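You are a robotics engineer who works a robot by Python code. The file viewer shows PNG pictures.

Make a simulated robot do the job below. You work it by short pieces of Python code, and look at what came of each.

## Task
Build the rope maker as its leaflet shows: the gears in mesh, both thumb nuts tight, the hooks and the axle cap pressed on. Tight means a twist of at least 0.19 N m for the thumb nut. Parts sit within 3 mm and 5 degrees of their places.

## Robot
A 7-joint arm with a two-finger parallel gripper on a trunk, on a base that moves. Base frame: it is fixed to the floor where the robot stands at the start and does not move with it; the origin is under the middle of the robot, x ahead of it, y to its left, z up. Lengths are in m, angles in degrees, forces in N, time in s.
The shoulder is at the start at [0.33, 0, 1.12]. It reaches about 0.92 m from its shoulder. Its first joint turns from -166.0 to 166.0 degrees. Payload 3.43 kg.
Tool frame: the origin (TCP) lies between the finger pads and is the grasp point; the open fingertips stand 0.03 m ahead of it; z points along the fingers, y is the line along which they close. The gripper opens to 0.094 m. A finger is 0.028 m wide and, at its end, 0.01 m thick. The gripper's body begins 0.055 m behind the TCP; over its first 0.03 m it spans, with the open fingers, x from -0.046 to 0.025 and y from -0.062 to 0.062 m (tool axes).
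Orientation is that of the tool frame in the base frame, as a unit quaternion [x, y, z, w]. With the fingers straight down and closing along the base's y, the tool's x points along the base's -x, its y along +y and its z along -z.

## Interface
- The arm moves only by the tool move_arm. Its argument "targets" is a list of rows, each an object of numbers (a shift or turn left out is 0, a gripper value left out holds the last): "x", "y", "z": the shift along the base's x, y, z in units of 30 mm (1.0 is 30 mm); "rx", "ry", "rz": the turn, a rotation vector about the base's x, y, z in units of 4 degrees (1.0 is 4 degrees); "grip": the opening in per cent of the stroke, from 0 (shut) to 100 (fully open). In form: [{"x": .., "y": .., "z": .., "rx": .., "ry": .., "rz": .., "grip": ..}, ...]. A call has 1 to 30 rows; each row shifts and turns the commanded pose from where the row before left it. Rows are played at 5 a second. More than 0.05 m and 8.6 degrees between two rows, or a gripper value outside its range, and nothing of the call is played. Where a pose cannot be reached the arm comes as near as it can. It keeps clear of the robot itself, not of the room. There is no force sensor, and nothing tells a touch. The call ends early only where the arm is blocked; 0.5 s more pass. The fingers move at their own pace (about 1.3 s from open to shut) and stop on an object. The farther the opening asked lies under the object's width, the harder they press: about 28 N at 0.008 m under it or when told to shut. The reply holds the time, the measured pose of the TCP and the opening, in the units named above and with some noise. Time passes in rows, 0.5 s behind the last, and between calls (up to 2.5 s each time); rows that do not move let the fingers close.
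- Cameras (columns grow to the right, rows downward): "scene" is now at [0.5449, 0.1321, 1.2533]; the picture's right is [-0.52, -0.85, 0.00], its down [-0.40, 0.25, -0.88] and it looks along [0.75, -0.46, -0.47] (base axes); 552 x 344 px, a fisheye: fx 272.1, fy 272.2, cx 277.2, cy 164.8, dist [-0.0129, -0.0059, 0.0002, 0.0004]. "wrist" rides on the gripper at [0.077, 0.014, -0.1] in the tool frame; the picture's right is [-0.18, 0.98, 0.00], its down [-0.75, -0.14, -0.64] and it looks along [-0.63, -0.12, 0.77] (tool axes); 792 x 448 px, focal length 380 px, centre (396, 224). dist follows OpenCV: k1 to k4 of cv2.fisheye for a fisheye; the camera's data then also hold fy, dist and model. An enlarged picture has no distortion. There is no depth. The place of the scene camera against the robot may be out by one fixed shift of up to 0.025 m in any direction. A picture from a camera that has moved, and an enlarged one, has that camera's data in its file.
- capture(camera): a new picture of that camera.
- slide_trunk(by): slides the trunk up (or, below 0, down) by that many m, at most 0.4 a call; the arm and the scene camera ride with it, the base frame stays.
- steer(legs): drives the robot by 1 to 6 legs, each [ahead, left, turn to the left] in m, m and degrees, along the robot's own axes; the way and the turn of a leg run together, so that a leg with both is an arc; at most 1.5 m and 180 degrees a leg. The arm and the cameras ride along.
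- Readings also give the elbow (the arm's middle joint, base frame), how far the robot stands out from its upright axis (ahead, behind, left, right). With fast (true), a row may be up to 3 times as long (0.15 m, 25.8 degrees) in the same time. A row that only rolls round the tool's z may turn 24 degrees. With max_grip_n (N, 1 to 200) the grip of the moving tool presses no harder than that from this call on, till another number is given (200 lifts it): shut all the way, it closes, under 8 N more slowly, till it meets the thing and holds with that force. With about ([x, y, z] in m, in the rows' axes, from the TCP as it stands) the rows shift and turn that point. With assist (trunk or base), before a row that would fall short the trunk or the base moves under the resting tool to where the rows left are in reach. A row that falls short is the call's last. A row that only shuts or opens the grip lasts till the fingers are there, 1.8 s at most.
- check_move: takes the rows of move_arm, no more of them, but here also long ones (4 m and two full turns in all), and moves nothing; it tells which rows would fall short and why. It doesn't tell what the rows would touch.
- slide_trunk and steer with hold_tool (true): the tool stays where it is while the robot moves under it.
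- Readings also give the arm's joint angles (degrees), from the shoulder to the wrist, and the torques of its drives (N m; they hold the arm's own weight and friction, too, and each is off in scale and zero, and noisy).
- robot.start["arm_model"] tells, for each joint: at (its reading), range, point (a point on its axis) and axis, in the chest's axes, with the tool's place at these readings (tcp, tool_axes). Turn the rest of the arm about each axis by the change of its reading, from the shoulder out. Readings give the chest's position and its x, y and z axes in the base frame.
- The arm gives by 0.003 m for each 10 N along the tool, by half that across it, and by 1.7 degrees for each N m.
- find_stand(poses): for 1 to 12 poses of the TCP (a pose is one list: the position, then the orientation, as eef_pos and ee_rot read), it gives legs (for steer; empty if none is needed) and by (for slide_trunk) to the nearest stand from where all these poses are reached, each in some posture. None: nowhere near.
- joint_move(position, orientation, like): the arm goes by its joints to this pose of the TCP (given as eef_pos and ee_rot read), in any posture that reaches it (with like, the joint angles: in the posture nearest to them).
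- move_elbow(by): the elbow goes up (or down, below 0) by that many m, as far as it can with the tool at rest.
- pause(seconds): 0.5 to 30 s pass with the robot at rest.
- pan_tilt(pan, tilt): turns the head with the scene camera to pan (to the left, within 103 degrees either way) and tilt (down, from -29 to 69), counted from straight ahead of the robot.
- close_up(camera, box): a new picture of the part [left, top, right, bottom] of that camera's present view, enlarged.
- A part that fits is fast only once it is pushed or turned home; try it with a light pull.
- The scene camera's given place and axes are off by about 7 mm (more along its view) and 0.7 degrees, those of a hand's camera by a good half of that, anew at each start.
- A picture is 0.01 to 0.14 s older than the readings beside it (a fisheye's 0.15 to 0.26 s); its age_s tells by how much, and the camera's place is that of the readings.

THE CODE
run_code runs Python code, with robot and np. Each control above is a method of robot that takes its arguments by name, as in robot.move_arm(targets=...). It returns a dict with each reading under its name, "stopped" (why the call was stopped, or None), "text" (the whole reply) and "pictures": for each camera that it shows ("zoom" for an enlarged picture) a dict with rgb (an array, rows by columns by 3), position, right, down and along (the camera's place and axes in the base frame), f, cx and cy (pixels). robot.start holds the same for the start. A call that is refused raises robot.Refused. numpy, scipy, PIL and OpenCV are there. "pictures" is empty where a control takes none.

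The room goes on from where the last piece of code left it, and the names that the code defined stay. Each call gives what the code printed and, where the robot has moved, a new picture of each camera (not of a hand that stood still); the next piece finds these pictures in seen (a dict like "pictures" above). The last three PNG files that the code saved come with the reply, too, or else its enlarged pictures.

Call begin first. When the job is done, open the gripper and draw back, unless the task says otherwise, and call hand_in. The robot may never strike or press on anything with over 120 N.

Request:
begin()

```text
The code runs in /workdir/runs/start0.
time: 0.0
eef_pos: [0.6229, 0.206, 1.137]
ee_rot: [0.0, 1.0, 0.001, 0.0]
opening: 0.0939
joint angles: [24.2, 108.7, -68.3, 109.1, -64.6, 103.1, -88.5]
joint torques: [-0.33, 14.05, 8.98, -1.07, 0.57, 0.09, -0.14]
elbow: [0.6631, -0.1097, 1.2543]
trunk travel left (down, up): [-0.315, 0.295]
robot x, y, heading: [0.001, 0.0022, 0.2]
stands out: [0.758, 0.45, 0.33, 0.318]
chest position: [0.3296, 0.0, 1.1199]
chest axes: [[1.0, 0.0, -0.0002], [0.0, 1.0, 0.0], [0.0002, 0.0, 1.0]]
head pan, tilt: [-31.5, 28.2]
at 0 s; pictures: scene, wrist
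```

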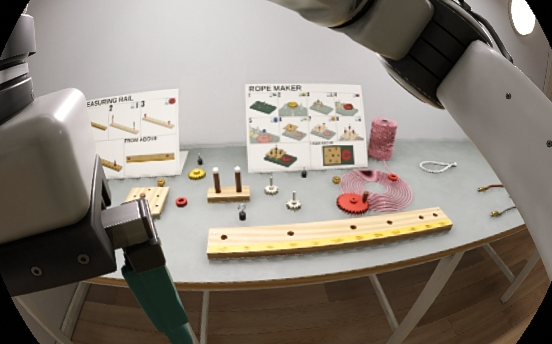

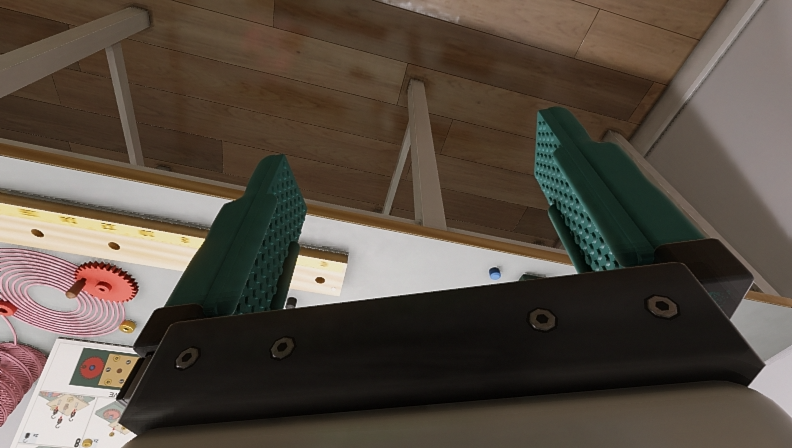

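```python
import numpy as np, cv2
from PIL import Image
print(robot.start.keys())
print(robot.start['arm_model'])
for k,v in robot.start['pictures'].items():
    print(k, {a:b for a,b in v.items() if a!='rgb'})
r=robot.close_up(camera='scene', box=[240,78,375,178])
print(r['text'])
z=r['pictures']['zoom']
print(z['rgb'].shape,{a:b for a,b in z.items() if a!='rgb'})
Image.fromarray(z['rgb']).save('z1.png')
```

```text
dict_keys(['stopped', 'text', 'time', 'eef_pos', 'ee_rot', 'opening', 'joint angles', 'joint torques', 'elbow', 'trunk travel left (down, up)', 'robot x, y, heading', 'stands out', 'chest position', 'chest axes', 'head pan, tilt', 'pictures', 'arm_model'])
{'at': [24.19, 108.7, -68.31, 109.08, -64.63, 103.06, -88.54], 'range': [[-164.0, 164.0], [-66.0, 124.0], [-147.0, 147.0], [2.0, 147.0], [-164.0, 164.0], [-115.0, 115.0], [-172.0, 172.0]], 'point': [[-0.0002, 0.0, 0.1003], [-0.0002, 0.0, 0.0003], [0.0959, -0.0432, 0.036], [0.3305, -0.1104, 0.1324], [0.3619, -0.0107, 0.1719], [0.2917, 0.2055, 0.2225], [0.2918, 0.2055, 0.1525]], 'axis': [[0.0002, 0.0, -1.0], [-0.4098, -0.9122, -0.0001], [0.864, -0.3882, 0.3208], [-0.4234, -0.2151, 0.88], [-0.0248, 0.9738, 0.2261], [-0.9997, -0.0254, -0.0002], [0.0002, 0.0, -1.0]], 'slides': [False, False, False, False, False, False, False], 'tcp': [0.2918, 0.2055, 0.0175], 'tool_axes': [[-1.0, 0.0, -0.0002], [0.0, 1.0, 0.0], [0.0002, 0.0, -1.0]]}
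scene {'position': array([0.5449, 0.1321, 1.2533]), 'right': array([-5.223e-01, -8.528e-01,  1.000e-04]), 'down': array([-0.4031,  0.2467, -0.8813]), 'along': array([ 0.7515, -0.4603, -0.4726]), 'f': 272.1, 'cx': 277.2, 'cy': 164.8, 'fy': 272.2, 'dist': array([-0.0129, -0.0059,  0.0002,  0.0004]), 'model': 'fisheye', 'age_s': 0.188}
wrist {'position': array([0.5453, 0.2205, 1.236 ]), 'right': array([ 0.1835,  0.983 , -0.0011]), 'down': array([ 0.7543, -0.1402,  0.6414]), 'along': array([ 0.6304, -0.1184, -0.7672]), 'f': 379.9, 'cx': 396.0, 'cy': 224.0, 'age_s': 0.094}
3.80 times; it has an f, cx and cy of its own
(552, 552, 3) {'position': array([0.5449, 0.1321, 1.2533]), 'right': array([-5.223e-01, -8.528e-01,  1.000e-04]), 'down': array([-0.4031,  0.2467, -0.8813]), 'along': array([ 0.7515, -0.4603, -0.4726]), 'f': 1033.4, 'cx': 147.4, 'cy': 429.2, 'age_s': 0.188}
at 0 s; pictures: z1.png
```

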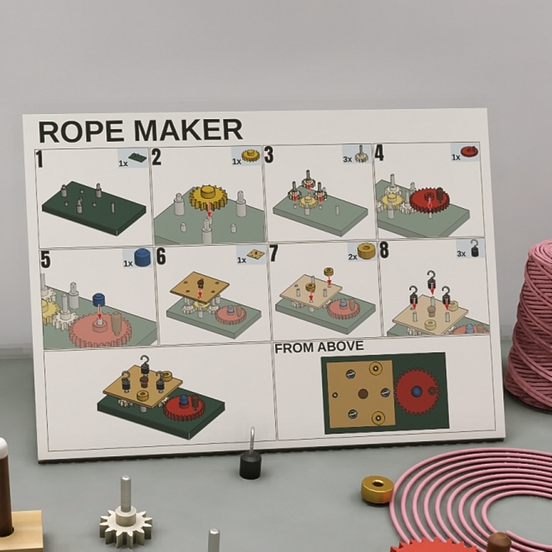

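```python
def zoom(cam, box, name, scale=1):
    r=robot.close_up(camera=cam, box=[float(b) for b in box])
    z=r['pictures']['zoom']
    im=Image.fromarray(z['rgb'])
    if scale!=1: im=im.resize((int(im.width*scale),int(im.height*scale)),Image.LANCZOS)
    im.save(name)
    return z
z=zoom('scene',[245,88,310,146],'z1.png',2)
z=zoom('scene',[302,88,367,146],'z2.png',2)
z=zoom('scene',[245,135,370,175],'z3.png',2)
```

```text
at 0 s; pictures: z1.png, z2.png, z3.png
```

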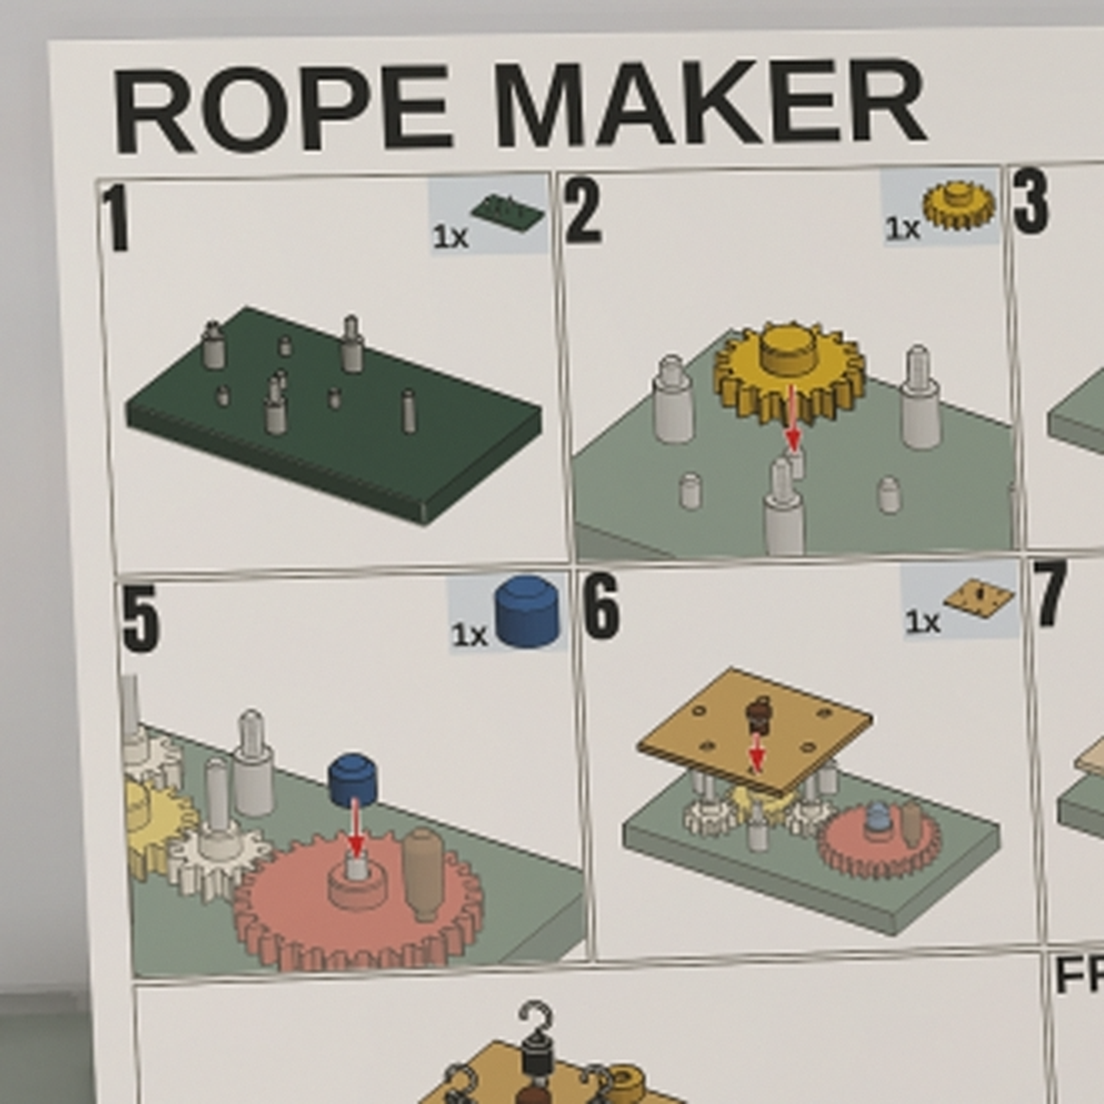

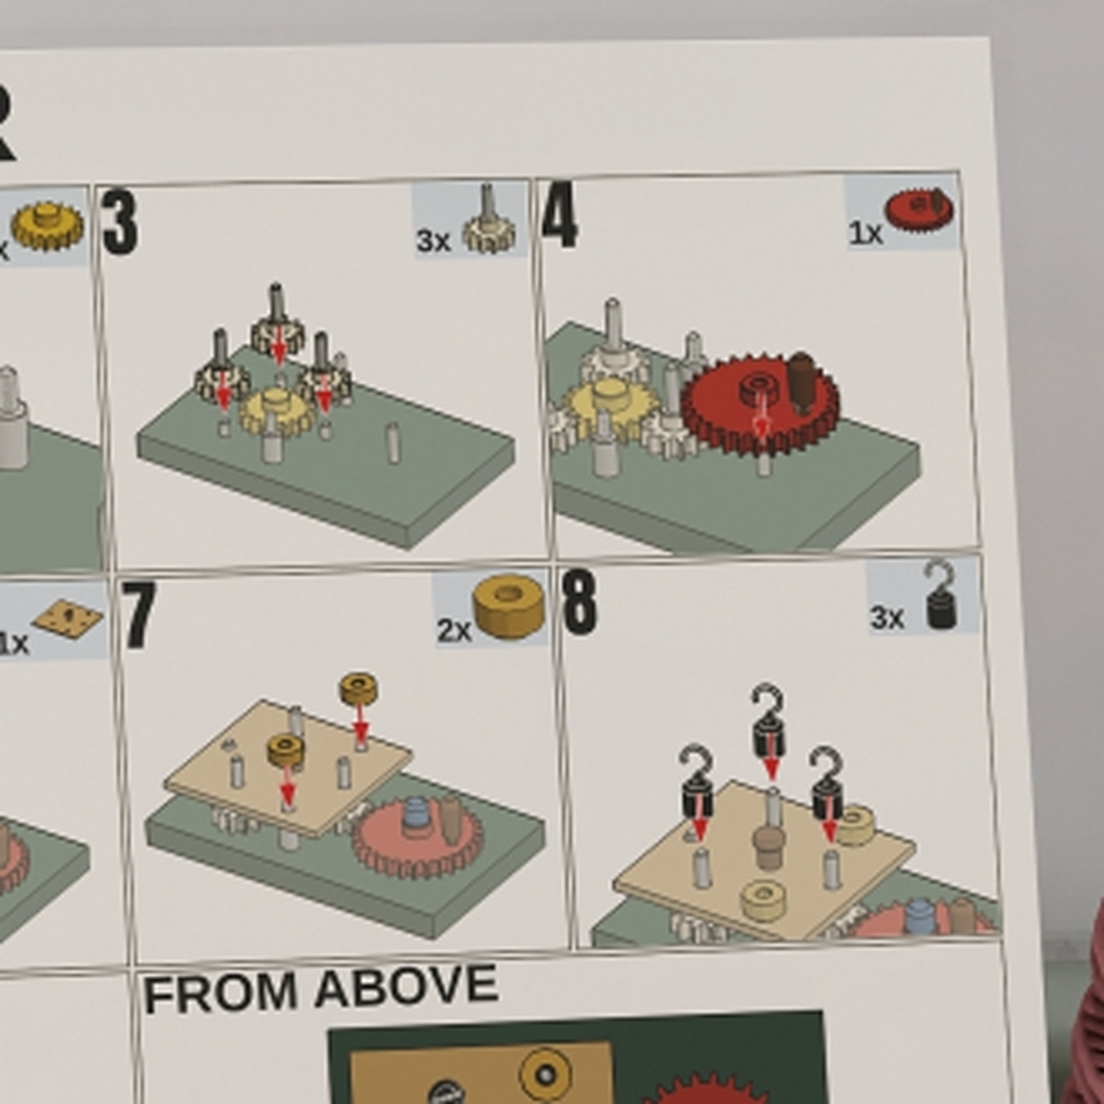

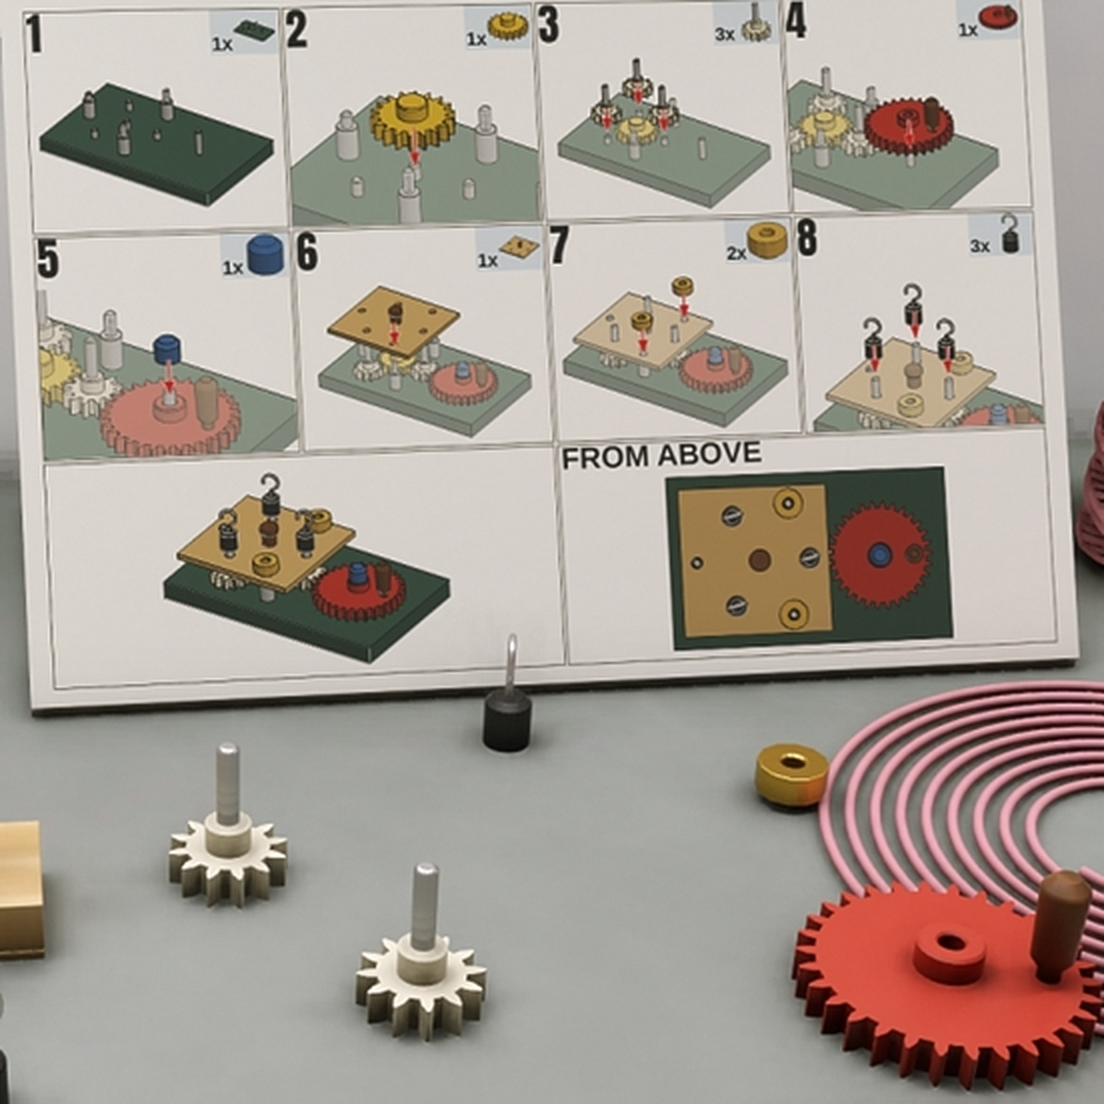

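```python
def save(p,name,scale=1):
    im=Image.fromarray(p['rgb'])
    if scale!=1: im=im.resize((int(im.width*scale),int(im.height*scale)),Image.LANCZOS)
    im.save(name)
r=robot.pan_tilt(pan=0,tilt=35)
print(r['text'])
r=robot.capture(camera='scene'); save(r['pictures']['scene'],'a.png',2)
r=robot.pan_tilt(pan=40,tilt=35)
r=robot.capture(camera='scene'); save(r['pictures']['scene'],'b.png',2)
```

```text
time: 1.0
eef_pos: [0.6228, 0.206, 1.137]
ee_rot: [0.0, 1.0, 0.001, 0.0]
opening: 0.0939
joint angles: [24.2, 108.7, -68.3, 109.1, -64.6, 103.1, -88.5]
joint torques: [-0.33, 14.32, 8.98, -1.14, 0.58, 0.09, -0.16]
elbow: [0.6631, -0.1097, 1.2543]
trunk travel left (down, up): [-0.315, 0.295]
robot x, y, heading: [0.001, 0.0022, 0.2]
stands out: [0.758, 0.45, 0.33, 0.318]
chest position: [0.3296, 0.0, 1.1199]
chest axes: [[1.0, 0.0, -0.0002], [0.0, 1.0, 0.0], [0.0002, 0.0, 1.0]]
head pan, tilt: [-28.3, 28.8]
cut short: leg 1
at 2 s; pictures: scene, wrist, a.png, b.png
```

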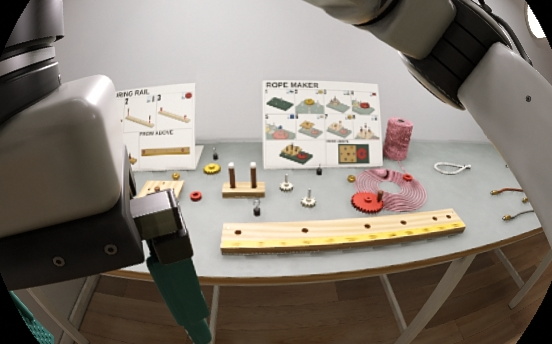

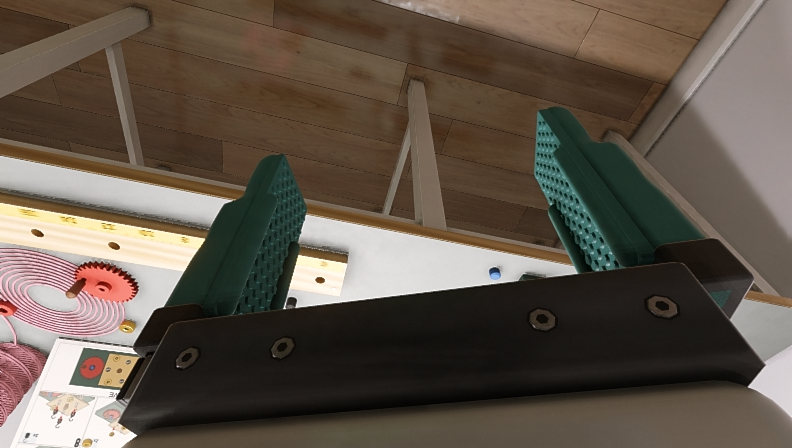

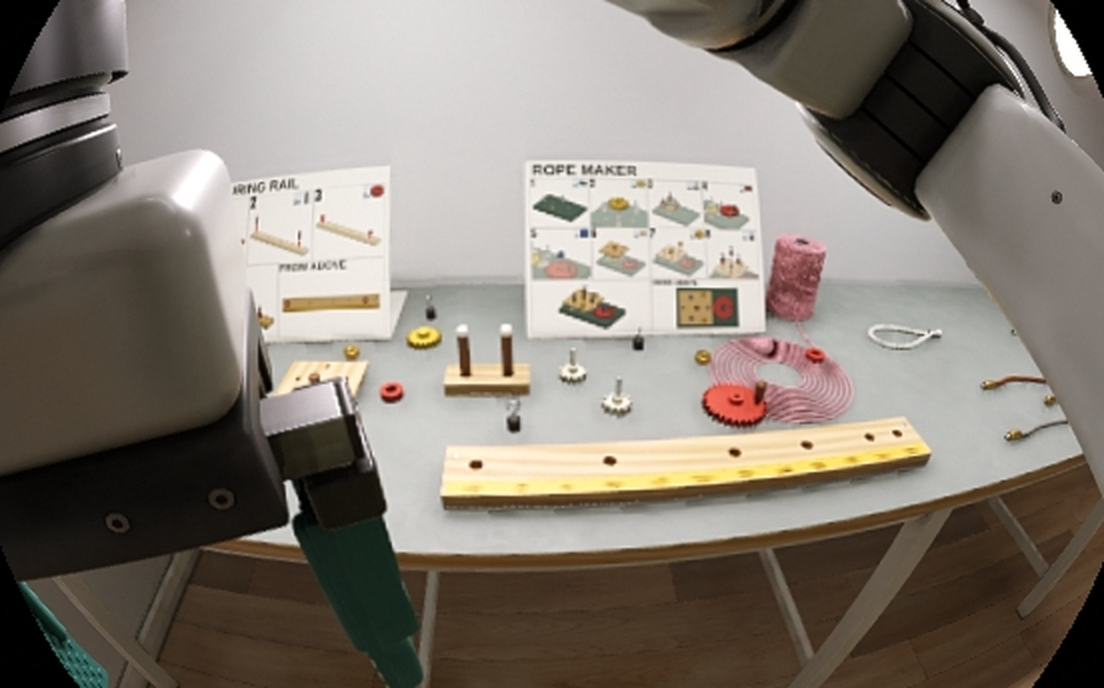

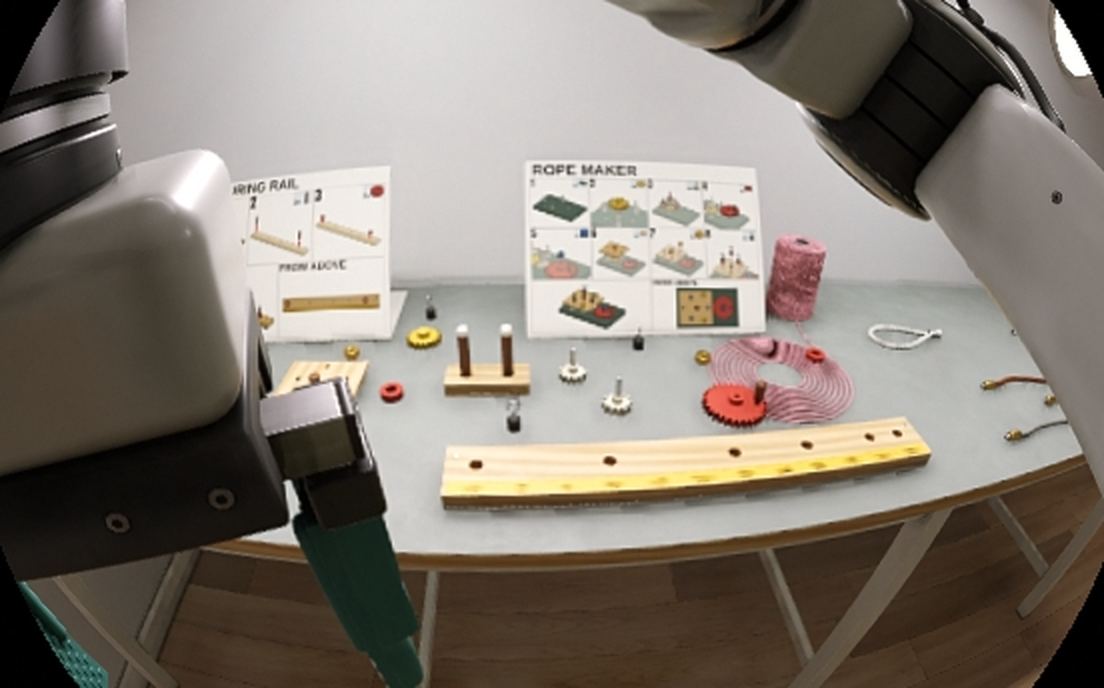

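```python
from scipy.spatial.transform import Rotation as Rot
def ray(p,u,v):
    x=(u-p['cx'])/p['f']; y=(v-p['cy'])/p.get('fy',p['f'])
    if p.get('model')=='fisheye':
        td=np.hypot(x,y); k=p['dist']; t=td
        for _ in range(20):
            t=td/(1+k[0]*t**2+k[1]*t**4+k[2]*t**6+k[3]*t**8)
        d=np.array([np.sin(t)*x/max(td,1e-9),np.sin(t)*y/max(td,1e-9),np.cos(t)])
    else:
        d=np.array([x,y,1.]); d/=np.linalg.norm(d)
    return np.array(p['position']), d[0]*np.array(p['right'])+d[1]*np.array(p['down'])+d[2]*np.array(p['along'])
def proj(p,P):
    P=np.asarray(P,float); d=P-np.array(p['position'])
    x=d@np.array(p['right']); y=d@np.array(p['down']); z=d@np.array(p['along'])
    if p.get('model')=='fisheye':
        r=np.hypot(x,y); t=np.arctan2(r,z); k=p['dist']
        td=t*(1+k[0]*t**2+k[1]*t**4+k[2]*t**6+k[3]*t**8)
        return np.stack([p['cx']+p['f']*td*x/r,p['cy']+p['fy']*td*y/r],-1)
    return np.stack([p['cx']+p['f']*x/z,p['cy']+p['f']*y/z],-1)
def onz(p,u,v,z):
    o,d=ray(p,u,v); return o+d*(z-o[2])/d[2]
def tri(obs):
    A=np.zeros((3,3));b=np.zeros(3);rs=[]
    for p,u,v in obs:
        o,d=ray(p,u,v); M=np.eye(3)-np.outer(d,d); A+=M;b+=M@o; rs.append((o,M))
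    X=np.linalg.solve(A,b)
    return X,[round(float(np.linalg.norm(M@(X-o)))*1000,2) for o,M in rs]
np.set_printoptions(precision=4,suppress=True,linewidth=160)
S=robot.start['pictures']['scene'];W=robot.start['pictures']['wrist']
print(tri([(S,352,198),(W,103,287)]))
print(tri([(S,223,236),(W,320,280)]))
print(tri([(S,336,179),(W,128,327)]))
for z in (0.75,0.85,0.9):
    print(z,[onz(S,*q,z) for q in [(200,283),(400,264),(200,150),(420,142),(223,236),(352,198)]], onz(W,495,273,z), onz(W,400,220,z),onz(W,780,298,z))
```

```text
(array([ 0.9468, -0.3614,  0.8167]), [8.51, 8.51])
(array([ 1.034 , -0.0103,  0.7793]), [6.92, 6.92])
(array([ 1.088 , -0.4305,  0.7875]), [5.73, 5.73])
0.75 [array([0.9504, 0.0904, 0.75  ]), array([ 0.7351, -0.3459,  0.75  ]), array([ 1.6468, -0.1353,  0.75  ]), array([ 1.1691, -1.1322,  0.75  ]), array([ 1.0749, -0.021 ,  0.75  ]), array([ 1.0214, -0.4469,  0.75  ])] [1.0957 0.3054 0.75  ] [0.9374 0.1536 0.75  ] [1.2726 0.861  0.75  ]
0.85 [array([0.8699, 0.0986, 0.85  ]), array([ 0.6973, -0.251 ,  0.85  ]), array([ 1.4279, -0.0822,  0.85  ]), array([ 1.0451, -0.881 ,  0.85  ]), array([0.9696, 0.0094, 0.85  ]), array([ 0.9267, -0.3318,  0.85  ])] [0.9825 0.288  0.85  ] [0.8567 0.1673 0.85  ] [1.1229 0.7292 0.85  ]
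0.9 [array([0.8296, 0.1028, 0.9   ]), array([ 0.6784, -0.2035,  0.9   ]), array([ 1.3184, -0.0556,  0.9   ]), array([ 0.9831, -0.7554,  0.9   ]), array([0.917 , 0.0246, 0.9   ]), array([ 0.8794, -0.2743,  0.9   ])] [0.9258 0.2792 0.9   ] [0.8164 0.1742 0.9   ] [1.0481 0.6633 0.9   ]
at 2 s; pictures: none, as the robot has not moved
```

```python
LOG=[]
cmd={'p':np.array(robot.start['eef_pos']),'R':Rot.from_quat(robot.start['ee_rot']),'g':100}
last=robot.start
def brief(r):
    R=Rot.from_quat(r['ee_rot']); e=(R*cmd['R'].inv()).as_rotvec(degrees=True)
    s=f"t={r['time']} p={np.array(r['eef_pos'])} dp(mm)={np.round((np.array(r['eef_pos'])-cmd['p'])*1000,1)} dR={np.round(e,2)} open={r['opening']} q={r['joint angles']} tq={r['joint torques']}"
    if r['stopped']: s+=' STOPPED '+str(r['stopped'])
    return s
def rows_to(p,R,step=0.03,rstep=6.,n=None,p0=None,R0=None):
    p0=cmd['p'] if p0 is None else p0; R0=cmd['R'] if R0 is None else R0
    dp=np.array(p)-p0; rv=(R*R0.inv()).as_rotvec(degrees=True)
    if n is None: n=int(max(1,np.ceil(np.linalg.norm(dp)/step-1e-9),np.ceil(np.linalg.norm(rv)/rstep-1e-9)))
    return [dict(x=dp[0]/n/0.03,y=dp[1]/n/0.03,z=dp[2]/n/0.03,rx=rv[0]/n/4,ry=rv[1]/n/4,rz=rv[2]/n/4) for _ in range(n)]
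def fl(rows): return [{k:float(v) for k,v in r.items()} for r in rows]
def goto(p=None,R=None,g=None,step=0.03,rstep=6.,n=None,hold=0,verbose=True,**kw):
    global last
    p=cmd['p'].copy() if p is None else np.array(p,float); R=cmd['R'] if R is None else R
    rows=rows_to(p,R,step,rstep,n)+[dict(x=0) for _ in range(hold)]
    if g is not None:
        rows[0]['grip']=g; cmd['g']=g
    rows=fl(rows)
    for i in range(0,len(rows),30):
        r=robot.move_arm(targets=rows[i:i+30],**kw)
        last=r
        if r['stopped'] or 'short' in r['text']:
            print('!!',r['text']); break
    cmd['p']=p;cmd['R']=R
    LOG.append({k:v for k,v in r.items() if k!='pictures'})
    if verbose: print(brief(r))
    return r
def Rdown(yaw=0): return Rot.from_euler('z',yaw,degrees=True)*Rot.from_quat([0,1,0,0])
print(robot.check_move(targets=fl(rows_to([0.80,0.0,1.05],Rdown(0))))['text'])
r=goto([0.80,0.0,1.05],Rdown(0))
print(r['text'], r['pictures'].keys())
r=robot.pan_tilt(pan=0,tilt=35);print(r['text'])
```

```text
would fall short: row 1, 2 (row 1: the arm would meet the robot's body; short by 0.025 m and 0.0 degrees; another posture of the arm reaches the last pose; with assist the robot looks for a place from which the rows are in reach)
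!! time: 2.5
eef_pos: [0.6237, 0.2026, 1.1369]
ee_rot: [0.0, 1.0, 0.001, 0.0]
opening: 0.0939
joint angles: [24.5, 108.6, -68.3, 109.1, -64.7, 103.2, -88.9]
joint torques: [-0.41, 13.9, 9.25, -1.16, 0.58, 0.09, -0.16]
elbow: [0.6584, -0.1128, 1.2513]
out of reach, approached as far as the arm can: row 1 (row 1: the arm would meet the robot's body; short by 0.027 m and 0.0 degrees)
joints allow a turn about the tool's z of: [60.0, 0.0]
trunk travel left (down, up): [-0.315, 0.295]
robot x, y, heading: [0.001, 0.0022, 0.2]
stands out: [0.758, 0.45, 0.33, 0.318]
chest position: [0.3297, 0.0, 1.1199]
chest axes: [[1.0, 0.0, -0.0002], [0.0, 1.0, 0.0], [0.0002, 0.0, 1.0]]
head pan, tilt: [-28.3, 28.8]
t=2.5 p=[0.6237 0.2026 1.1369] dp(mm)=[-176.3  202.6   86.9] dR=[0.11 0.   0.  ] open=0.0939 q=[24.5, 108.6, -68.3, 109.1, -64.7, 103.2, -88.9] tq=[-0.41, 13.9, 9.25, -1.16, 0.58, 0.09, -0.16]
time: 2.5
eef_pos: [0.6237, 0.2026, 1.1369]
ee_rot: [0.0, 1.0, 0.001, 0.0]
opening: 0.0939
joint angles: [24.5, 108.6, -68.3, 109.1, -64.7, 103.2, -88.9]
joint torques: [-0.41, 13.9, 9.25, -1.16, 0.58, 0.09, -0.16]
elbow: [0.6584, -0.1128, 1.2513]
out of reach, approached as far as the arm can: row 1 (row 1: the arm would meet the robot's body; short by 0.027 m and 0.0 degrees)
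joints allow a turn about the tool's z of: [60.0, 0.0]
trunk travel left (down, up): [-0.315, 0.295]
robot x, y, heading: [0.001, 0.0022, 0.2]
stands out: [0.758, 0.45, 0.33, 0.318]
chest position: [0.3297, 0.0, 1.1199]
chest axes: [[1.0, 0.0, -0.0002], [0.0, 1.0, 0.0], [0.0002, 0.0, 1.0]]
head pan, tilt: [-28.3, 28.8] dict_keys([])
time: 3.5
eef_pos: [0.6237, 0.2027, 1.1369]
ee_rot: [0.0, 1.0, 0.001, 0.0]
opening: 0.0939
joint angles: [24.5, 108.6, -68.3, 109.1, -64.7, 103.2, -88.9]
joint torques: [-0.31, 14.23, 8.97, -1.08, 0.57, 0.08, -0.15]
elbow: [0.6584, -0.1128, 1.2513]
trunk travel left (down, up): [-0.315, 0.295]
robot x, y, heading: [0.001, 0.0022, 0.2]
stands out: [0.758, 0.45, 0.33, 0.318]
chest position: [0.3296, 0.0, 1.1199]
chest axes: [[1.0, 0.0, -0.0002], [0.0, 1.0, 0.0], [0.0002, 0.0, 1.0]]
head pan, tilt: [-28.3, 28.8]
cut short: leg 1
at 3 s; pictures: scene, wrist
```

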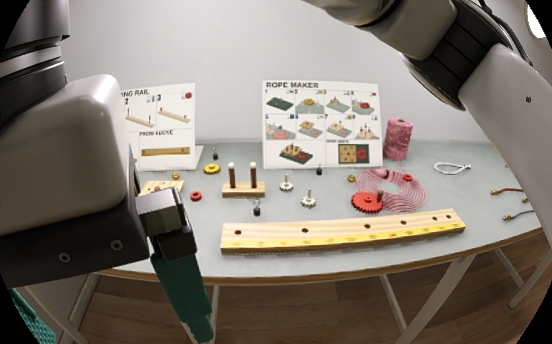

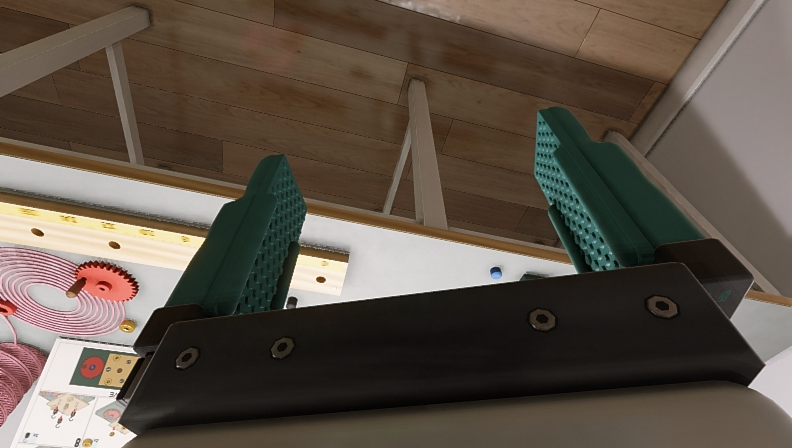

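```python
def sync(r=None):
    r=r or last
    cmd['p']=np.array(r['eef_pos']);cmd['R']=Rot.from_quat(r['ee_rot'])
sync(r); cmd['R']=Rdown(0)
def chk(p,R=None,**k):
    R=cmd['R'] if R is None else R
    rows=rows_to(p,R,**k)
    if len(rows)>30: rows=rows_to(p,R,n=30)
    return robot.check_move(targets=fl(rows))['text']
for p in ([0.80,0.22,1.137],[0.80,0.25,1.1],[0.78,0.2,1.05]):
    print(p,chk(p))
```

```text
[0.8, 0.22, 1.137] every row is in reach
[0.8, 0.25, 1.1] every row is in reach
[0.78, 0.2, 1.05] every row is in reach
at 3 s; pictures: scene, wrist
```

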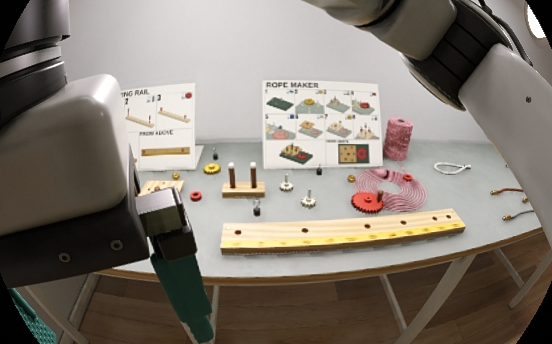

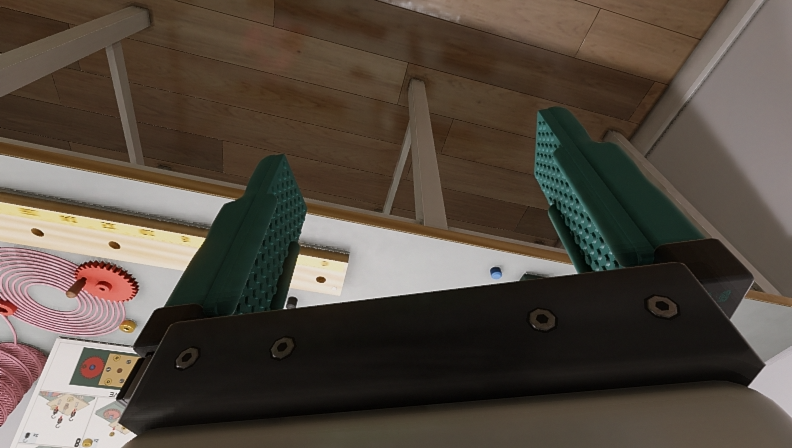

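```python
def goto(p=None,R=None,g=None,step=0.03,rstep=6.,n=None,hold=0,verbose=True,check=True,**kw):
    global last
    p=cmd['p'].copy() if p is None else np.array(p,float); R=cmd['R'] if R is None else R
    rows=rows_to(p,R,step,rstep,n)
    if check and (np.linalg.norm(p-cmd['p'])>0.015 or (R*cmd['R'].inv()).magnitude()>0.05):
        t=chk(p,R)
        if 'every row is in reach' not in t:
            raise RuntimeError('check: '+t)
    rows=rows+[dict(x=0) for _ in range(hold)]
    if g is not None:
        rows[0]['grip']=g; cmd['g']=g
    rows=fl(rows)
    for i in range(0,len(rows),30):
        r=robot.move_arm(targets=rows[i:i+30],**kw)
        last=r
        if r['stopped'] or 'out of reach' in r['text'] or 'blocked' in r['text']:
            print('!!',r['text']); sync(r); raise RuntimeError('stopped')
    cmd['p']=p;cmd['R']=R
    LOG.append({k:v for k,v in r.items() if k!='pictures'})
    if verbose: print(brief(r))
    return r
goto([0.80,0.22,1.137])
goto([0.82,-0.15,1.1])
r=robot.pan_tilt(pan=0,tilt=35);print(r['text'])
r=robot.capture(camera='scene'); save(r['pictures']['scene'],'a.png',2)
```

```text
t=5.2 p=[0.8004 0.2218 1.1361] dp(mm)=[ 0.4  1.8 -0.9] dR=[0.11 0.11 0.  ] open=0.0939 q=[16.7, 107.1, -76.7, 74.4, -76.3, 107.0, -118.2] tq=[0.16, 19.7, 9.81, 0.47, 0.47, 0.02, -0.13]
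t=8.4 p=[ 0.8192 -0.1492  1.0986] dp(mm)=[-0.8  0.8 -1.4] dR=[0.11 0.   0.  ] open=0.0939 q=[60.8, 103.9, -77.8, 80.2, -77.9, 104.1, -157.7] tq=[-0.6, 19.49, 9.91, 0.43, 0.53, 0.12, -0.11]
time: 9.7
eef_pos: [0.8193, -0.1489, 1.0987]
ee_rot: [0.0, 1.0, 0.001, 0.0]
opening: 0.0939
joint angles: [60.8, 104.0, -77.8, 80.2, -77.9, 104.1, -157.6]
joint torques: [-0.25, 18.92, 9.92, 0.44, 0.58, 0.1, -0.16]
elbow: [0.5388, -0.2954, 1.2143]
trunk travel left (down, up): [-0.315, 0.295]
robot x, y, heading: [0.001, 0.0022, 0.2]
stands out: [0.892, 0.45, 0.33, 0.365]
chest position: [0.3296, -0.0001, 1.1203]
chest axes: [[1.0, 0.0, -0.0002], [0.0, 1.0, 0.0001], [0.0002, -0.0001, 1.0]]
head pan, tilt: [-0.1, 35.0]
at 10 s; pictures: scene, wrist, a.png
```

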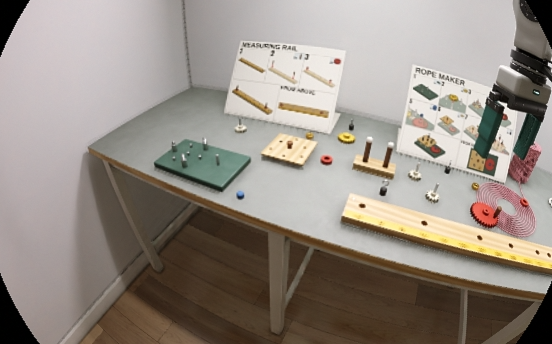

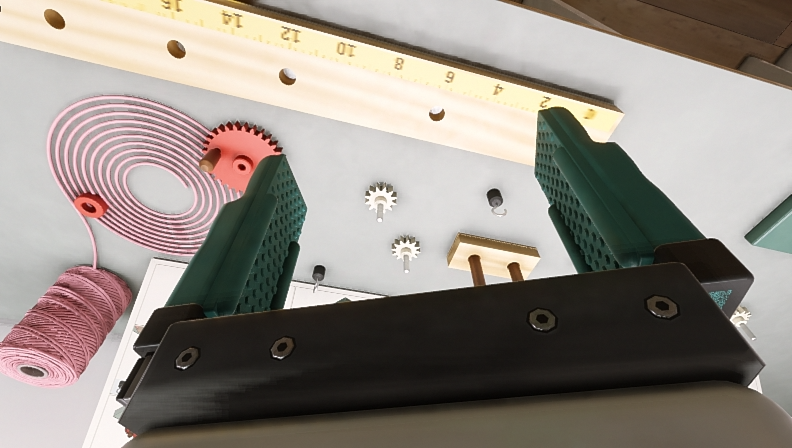

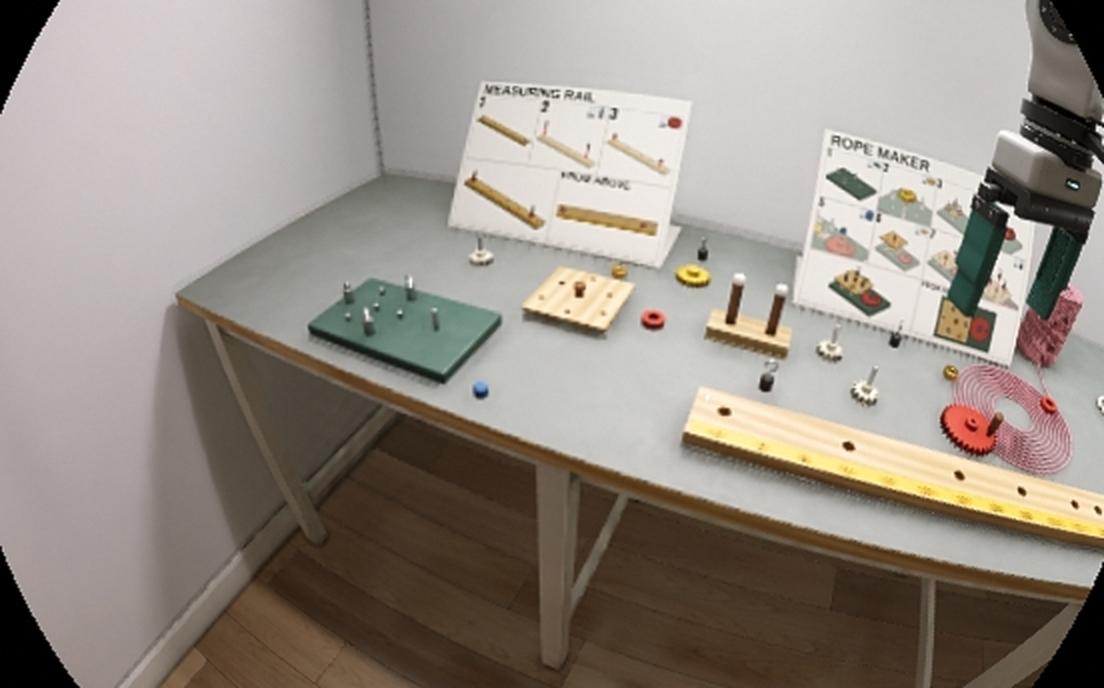

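```python
S2=seen['scene'];W2=seen['wrist']
print(S2['position'],W2['position'])
print('pinion',tri([(S2,432,193),(W2,380,195)]),tri([(S,293,203),(W2,380,195)]))
print('red',tri([(W,103,287),(W2,242,165)]))
print('hole',tri([(W,320,280),(W2,590,115)]))
z1=zoom('scene',[145,110,260,210],'z1.png',2)
z2=zoom('scene',[255,105,400,205],'z2.png',2)
z3=zoom('scene',[370,150,520,240],'z3.png',2)
```

```text
[0.5575 0.1947 1.2398] [ 0.7437 -0.1342  1.1989]
pinion (array([ 1.0051, -0.1988,  0.8323]), [6.81, 6.81]) (array([ 0.9972, -0.1972,  0.8406]), [5.21, 5.21])
red (array([ 0.9375, -0.3533,  0.8152]), [0.61, 0.61])
hole (array([0.9385, 0.0269, 0.8502]), [8.56, 8.56])
at 10 s; pictures: z1.png, z2.png, z3.png
```

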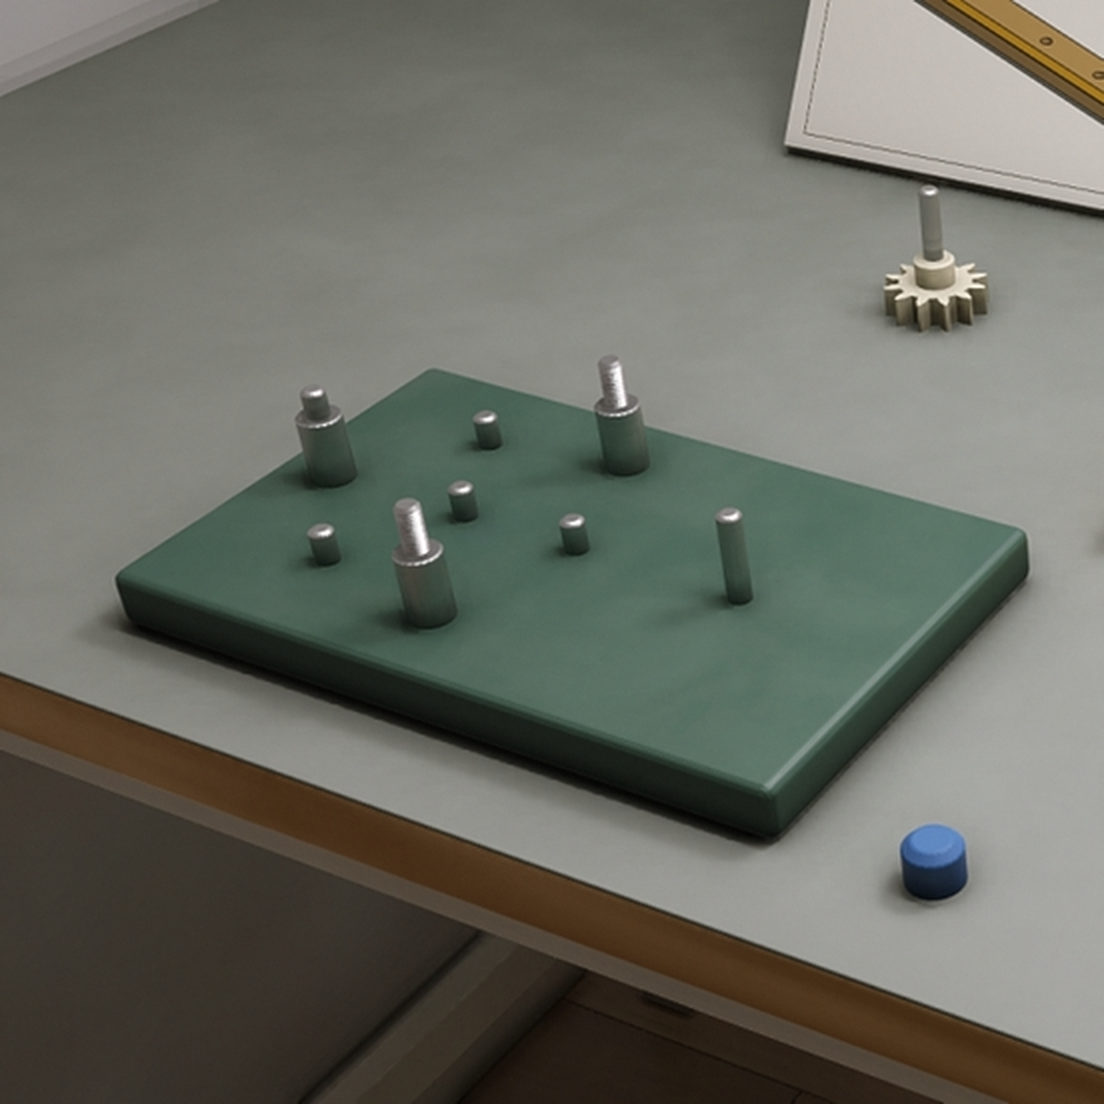

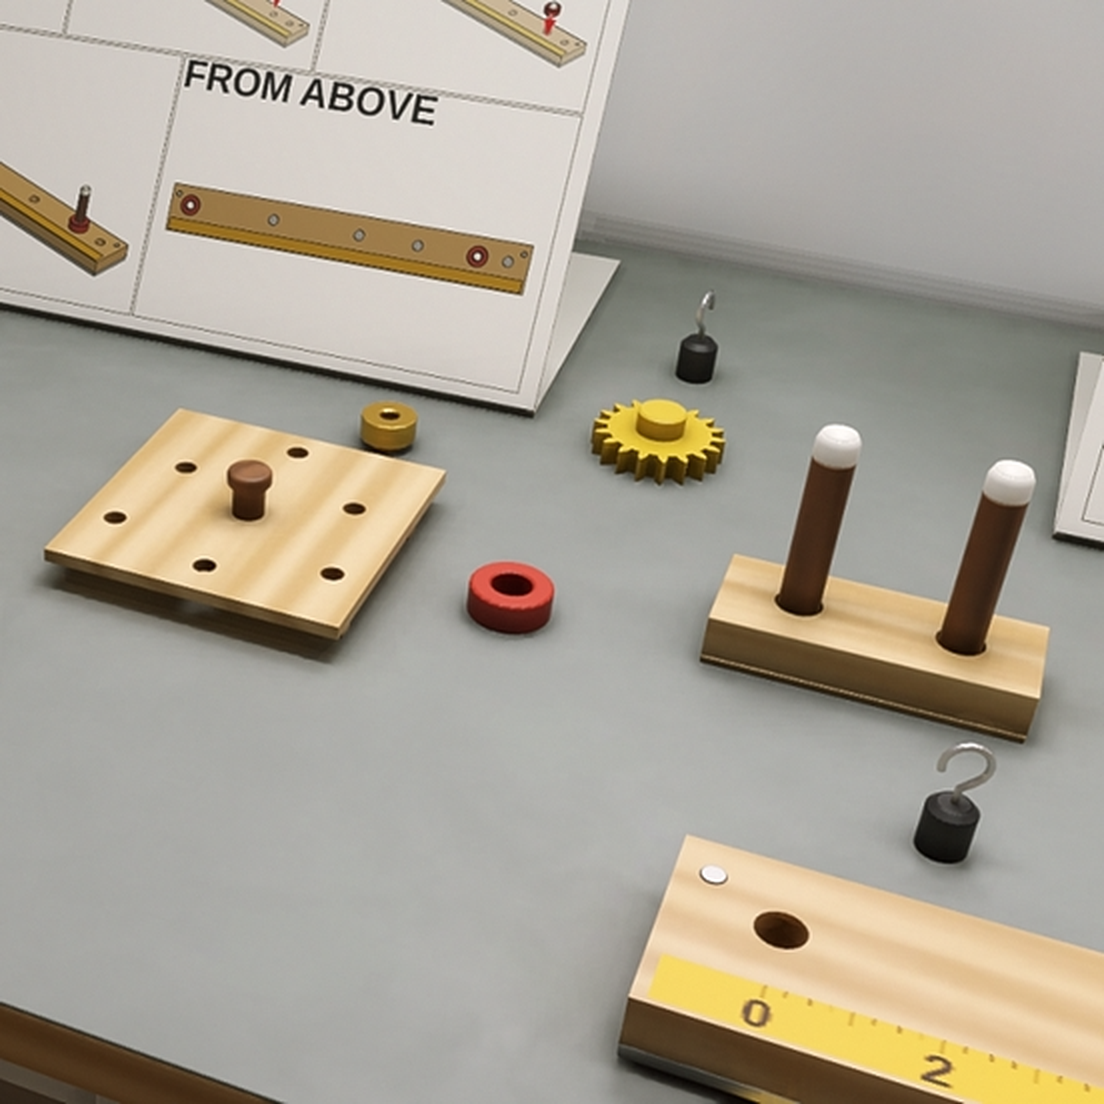

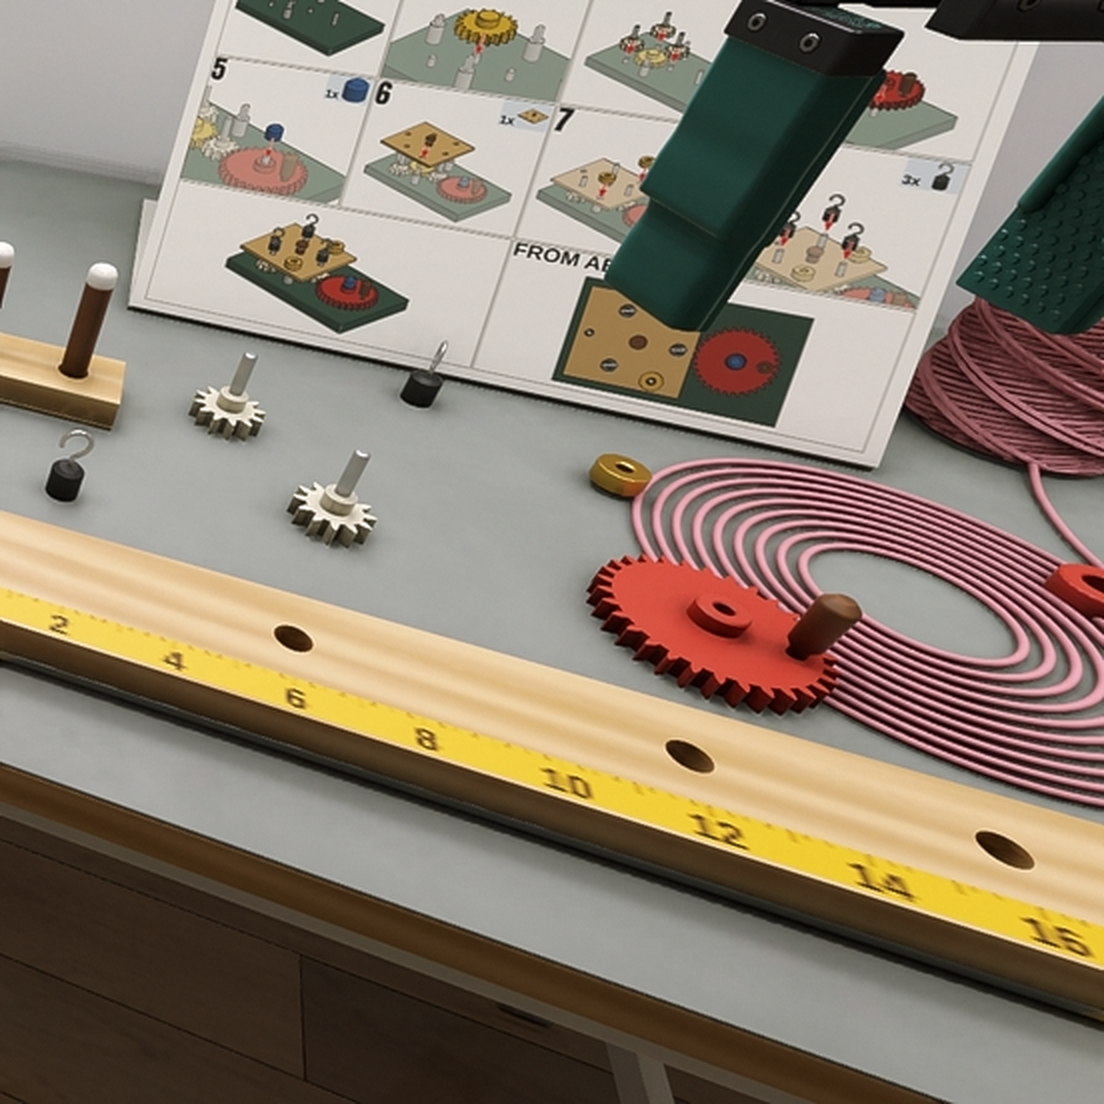

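```python
zt=0.80
pts={'baseC':(z1,460,515),'baseRedPin':(z1,738,600),'cap':(z1,934,880),'pinA':(z1,935,300),'plate':(z2,248,515),'nut1':(z2,388,435),'sun':(z2,658,450),'hook1':(z2,695,372),'hook2':(z2,942,848),'pinB':(z3,226,420),'pinC':(z3,332,522),'hook3':(z3,420,398),'nut2':(z3,618,480),'red':(z3,712,640)}
est={}
for k,(p,u,v) in pts.items():
    est[k]=onz(p,u/2,v/2,zt+0.01); print(k,est[k])
for q in [(89,150),(270,230),(500,295),(192,87),(400,126),(80,345),(160,260),(278,333),(225,113),(332,133),(397,152),(505,182)]:
    print(q,onz(S2,*q,zt),onz(S2,*q,0))
print(robot.start['arm_model']['point'])
```

```text
baseC [1.2214 0.4626 0.81  ]
baseRedPin [1.1708 0.3589 0.81  ]
cap [1.0364 0.281  0.81  ]
pinA [1.3774 0.318  0.81  ]
plate [1.2568 0.155  0.81  ]
nut1 [1.3269 0.0878 0.81  ]
sun [ 1.3127 -0.0334  0.81  ]
hook1 [ 1.3891 -0.068   0.81  ]
hook2 [ 1.042  -0.0707  0.81  ]
pinB [ 1.1089 -0.1951  0.81  ]
pinC [ 1.0172 -0.2117  0.81  ]
hook3 [ 1.1314 -0.3288  0.81  ]
nut2 [ 1.0521 -0.3959  0.81  ]
red [ 0.9328 -0.3535  0.81  ]
(89, 150) [1.2846 0.9033 0.8   ] [2.6072 2.1921 0.    ]
(270, 230) [0.9436 0.2094 0.8   ] [1.6458 0.236  0.    ]
(500, 295) [ 0.708  -0.2738  0.8   ] [ 0.9817 -1.1259  0.    ]
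(192, 87) [1.9106 0.6469 0.8   ] [4.3719 1.4693 0.    ]
(400, 126) [ 1.4509 -0.2896  0.8   ] [ 3.0759 -1.1706  0.    ]
(80, 345) [0.6248 0.5472 0.8   ] [0.7473 1.1885 0.    ]
(160, 260) [0.8497 0.4319 0.8   ] [1.3813 0.8633 0.    ]
(278, 333) [0.7124 0.1931 0.8   ] [0.9941 0.1903 0.    ]
(225, 113) [1.5486 0.4023 0.8   ] [3.3515 0.7799 0.    ]
(332, 133) [1.3775 0.0035 0.8   ] [ 2.869  -0.3443  0.    ]
(397, 152) [ 1.258  -0.1976  0.8   ] [ 2.5322 -0.9111  0.    ]
(505, 182) [ 1.0823 -0.5817  0.8   ] [ 2.037  -1.9941  0.    ]
[[-0.0002, 0.0, 0.1003], [-0.0002, 0.0, 0.0003], [0.0959, -0.0432, 0.036], [0.3305, -0.1104, 0.1324], [0.3619, -0.0107, 0.1719], [0.2917, 0.2055, 0.2225], [0.2918, 0.2055, 0.1525]]
at 10 s; pictures: none, as the robot has not moved
```

```python
import time
r=robot.pan_tilt(pan=-20,tilt=69);print(r['head pan, tilt'])
r=robot.capture(camera='scene'); save(r['pictures']['scene'],'a.png',2); print(r['pictures']['scene']['position'])
r=robot.pan_tilt(pan=90,tilt=50);print(r['head pan, tilt'])
r=robot.capture(camera='scene'); save(r['pictures']['scene'],'b.png',2); print(r['pictures']['scene']['position'])
r=robot.pan_tilt(pan=-90,tilt=60);print(r['head pan, tilt'])
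r=robot.capture(camera='scene'); save(r['pictures']['scene'],'c.png',2); print(r['pictures']['scene']['position'])
r=robot.pan_tilt(pan=0,tilt=40)
```

```text
[-19.9, 68.7]
[0.5061 0.1717 1.1842]
[89.9, 49.9]
[0.4424 0.2933 1.2118]
[-89.9, 60.0]
[0.4423 0.1117 1.1957]
at 19 s; pictures: scene, wrist, a.png, b.png, c.png
```

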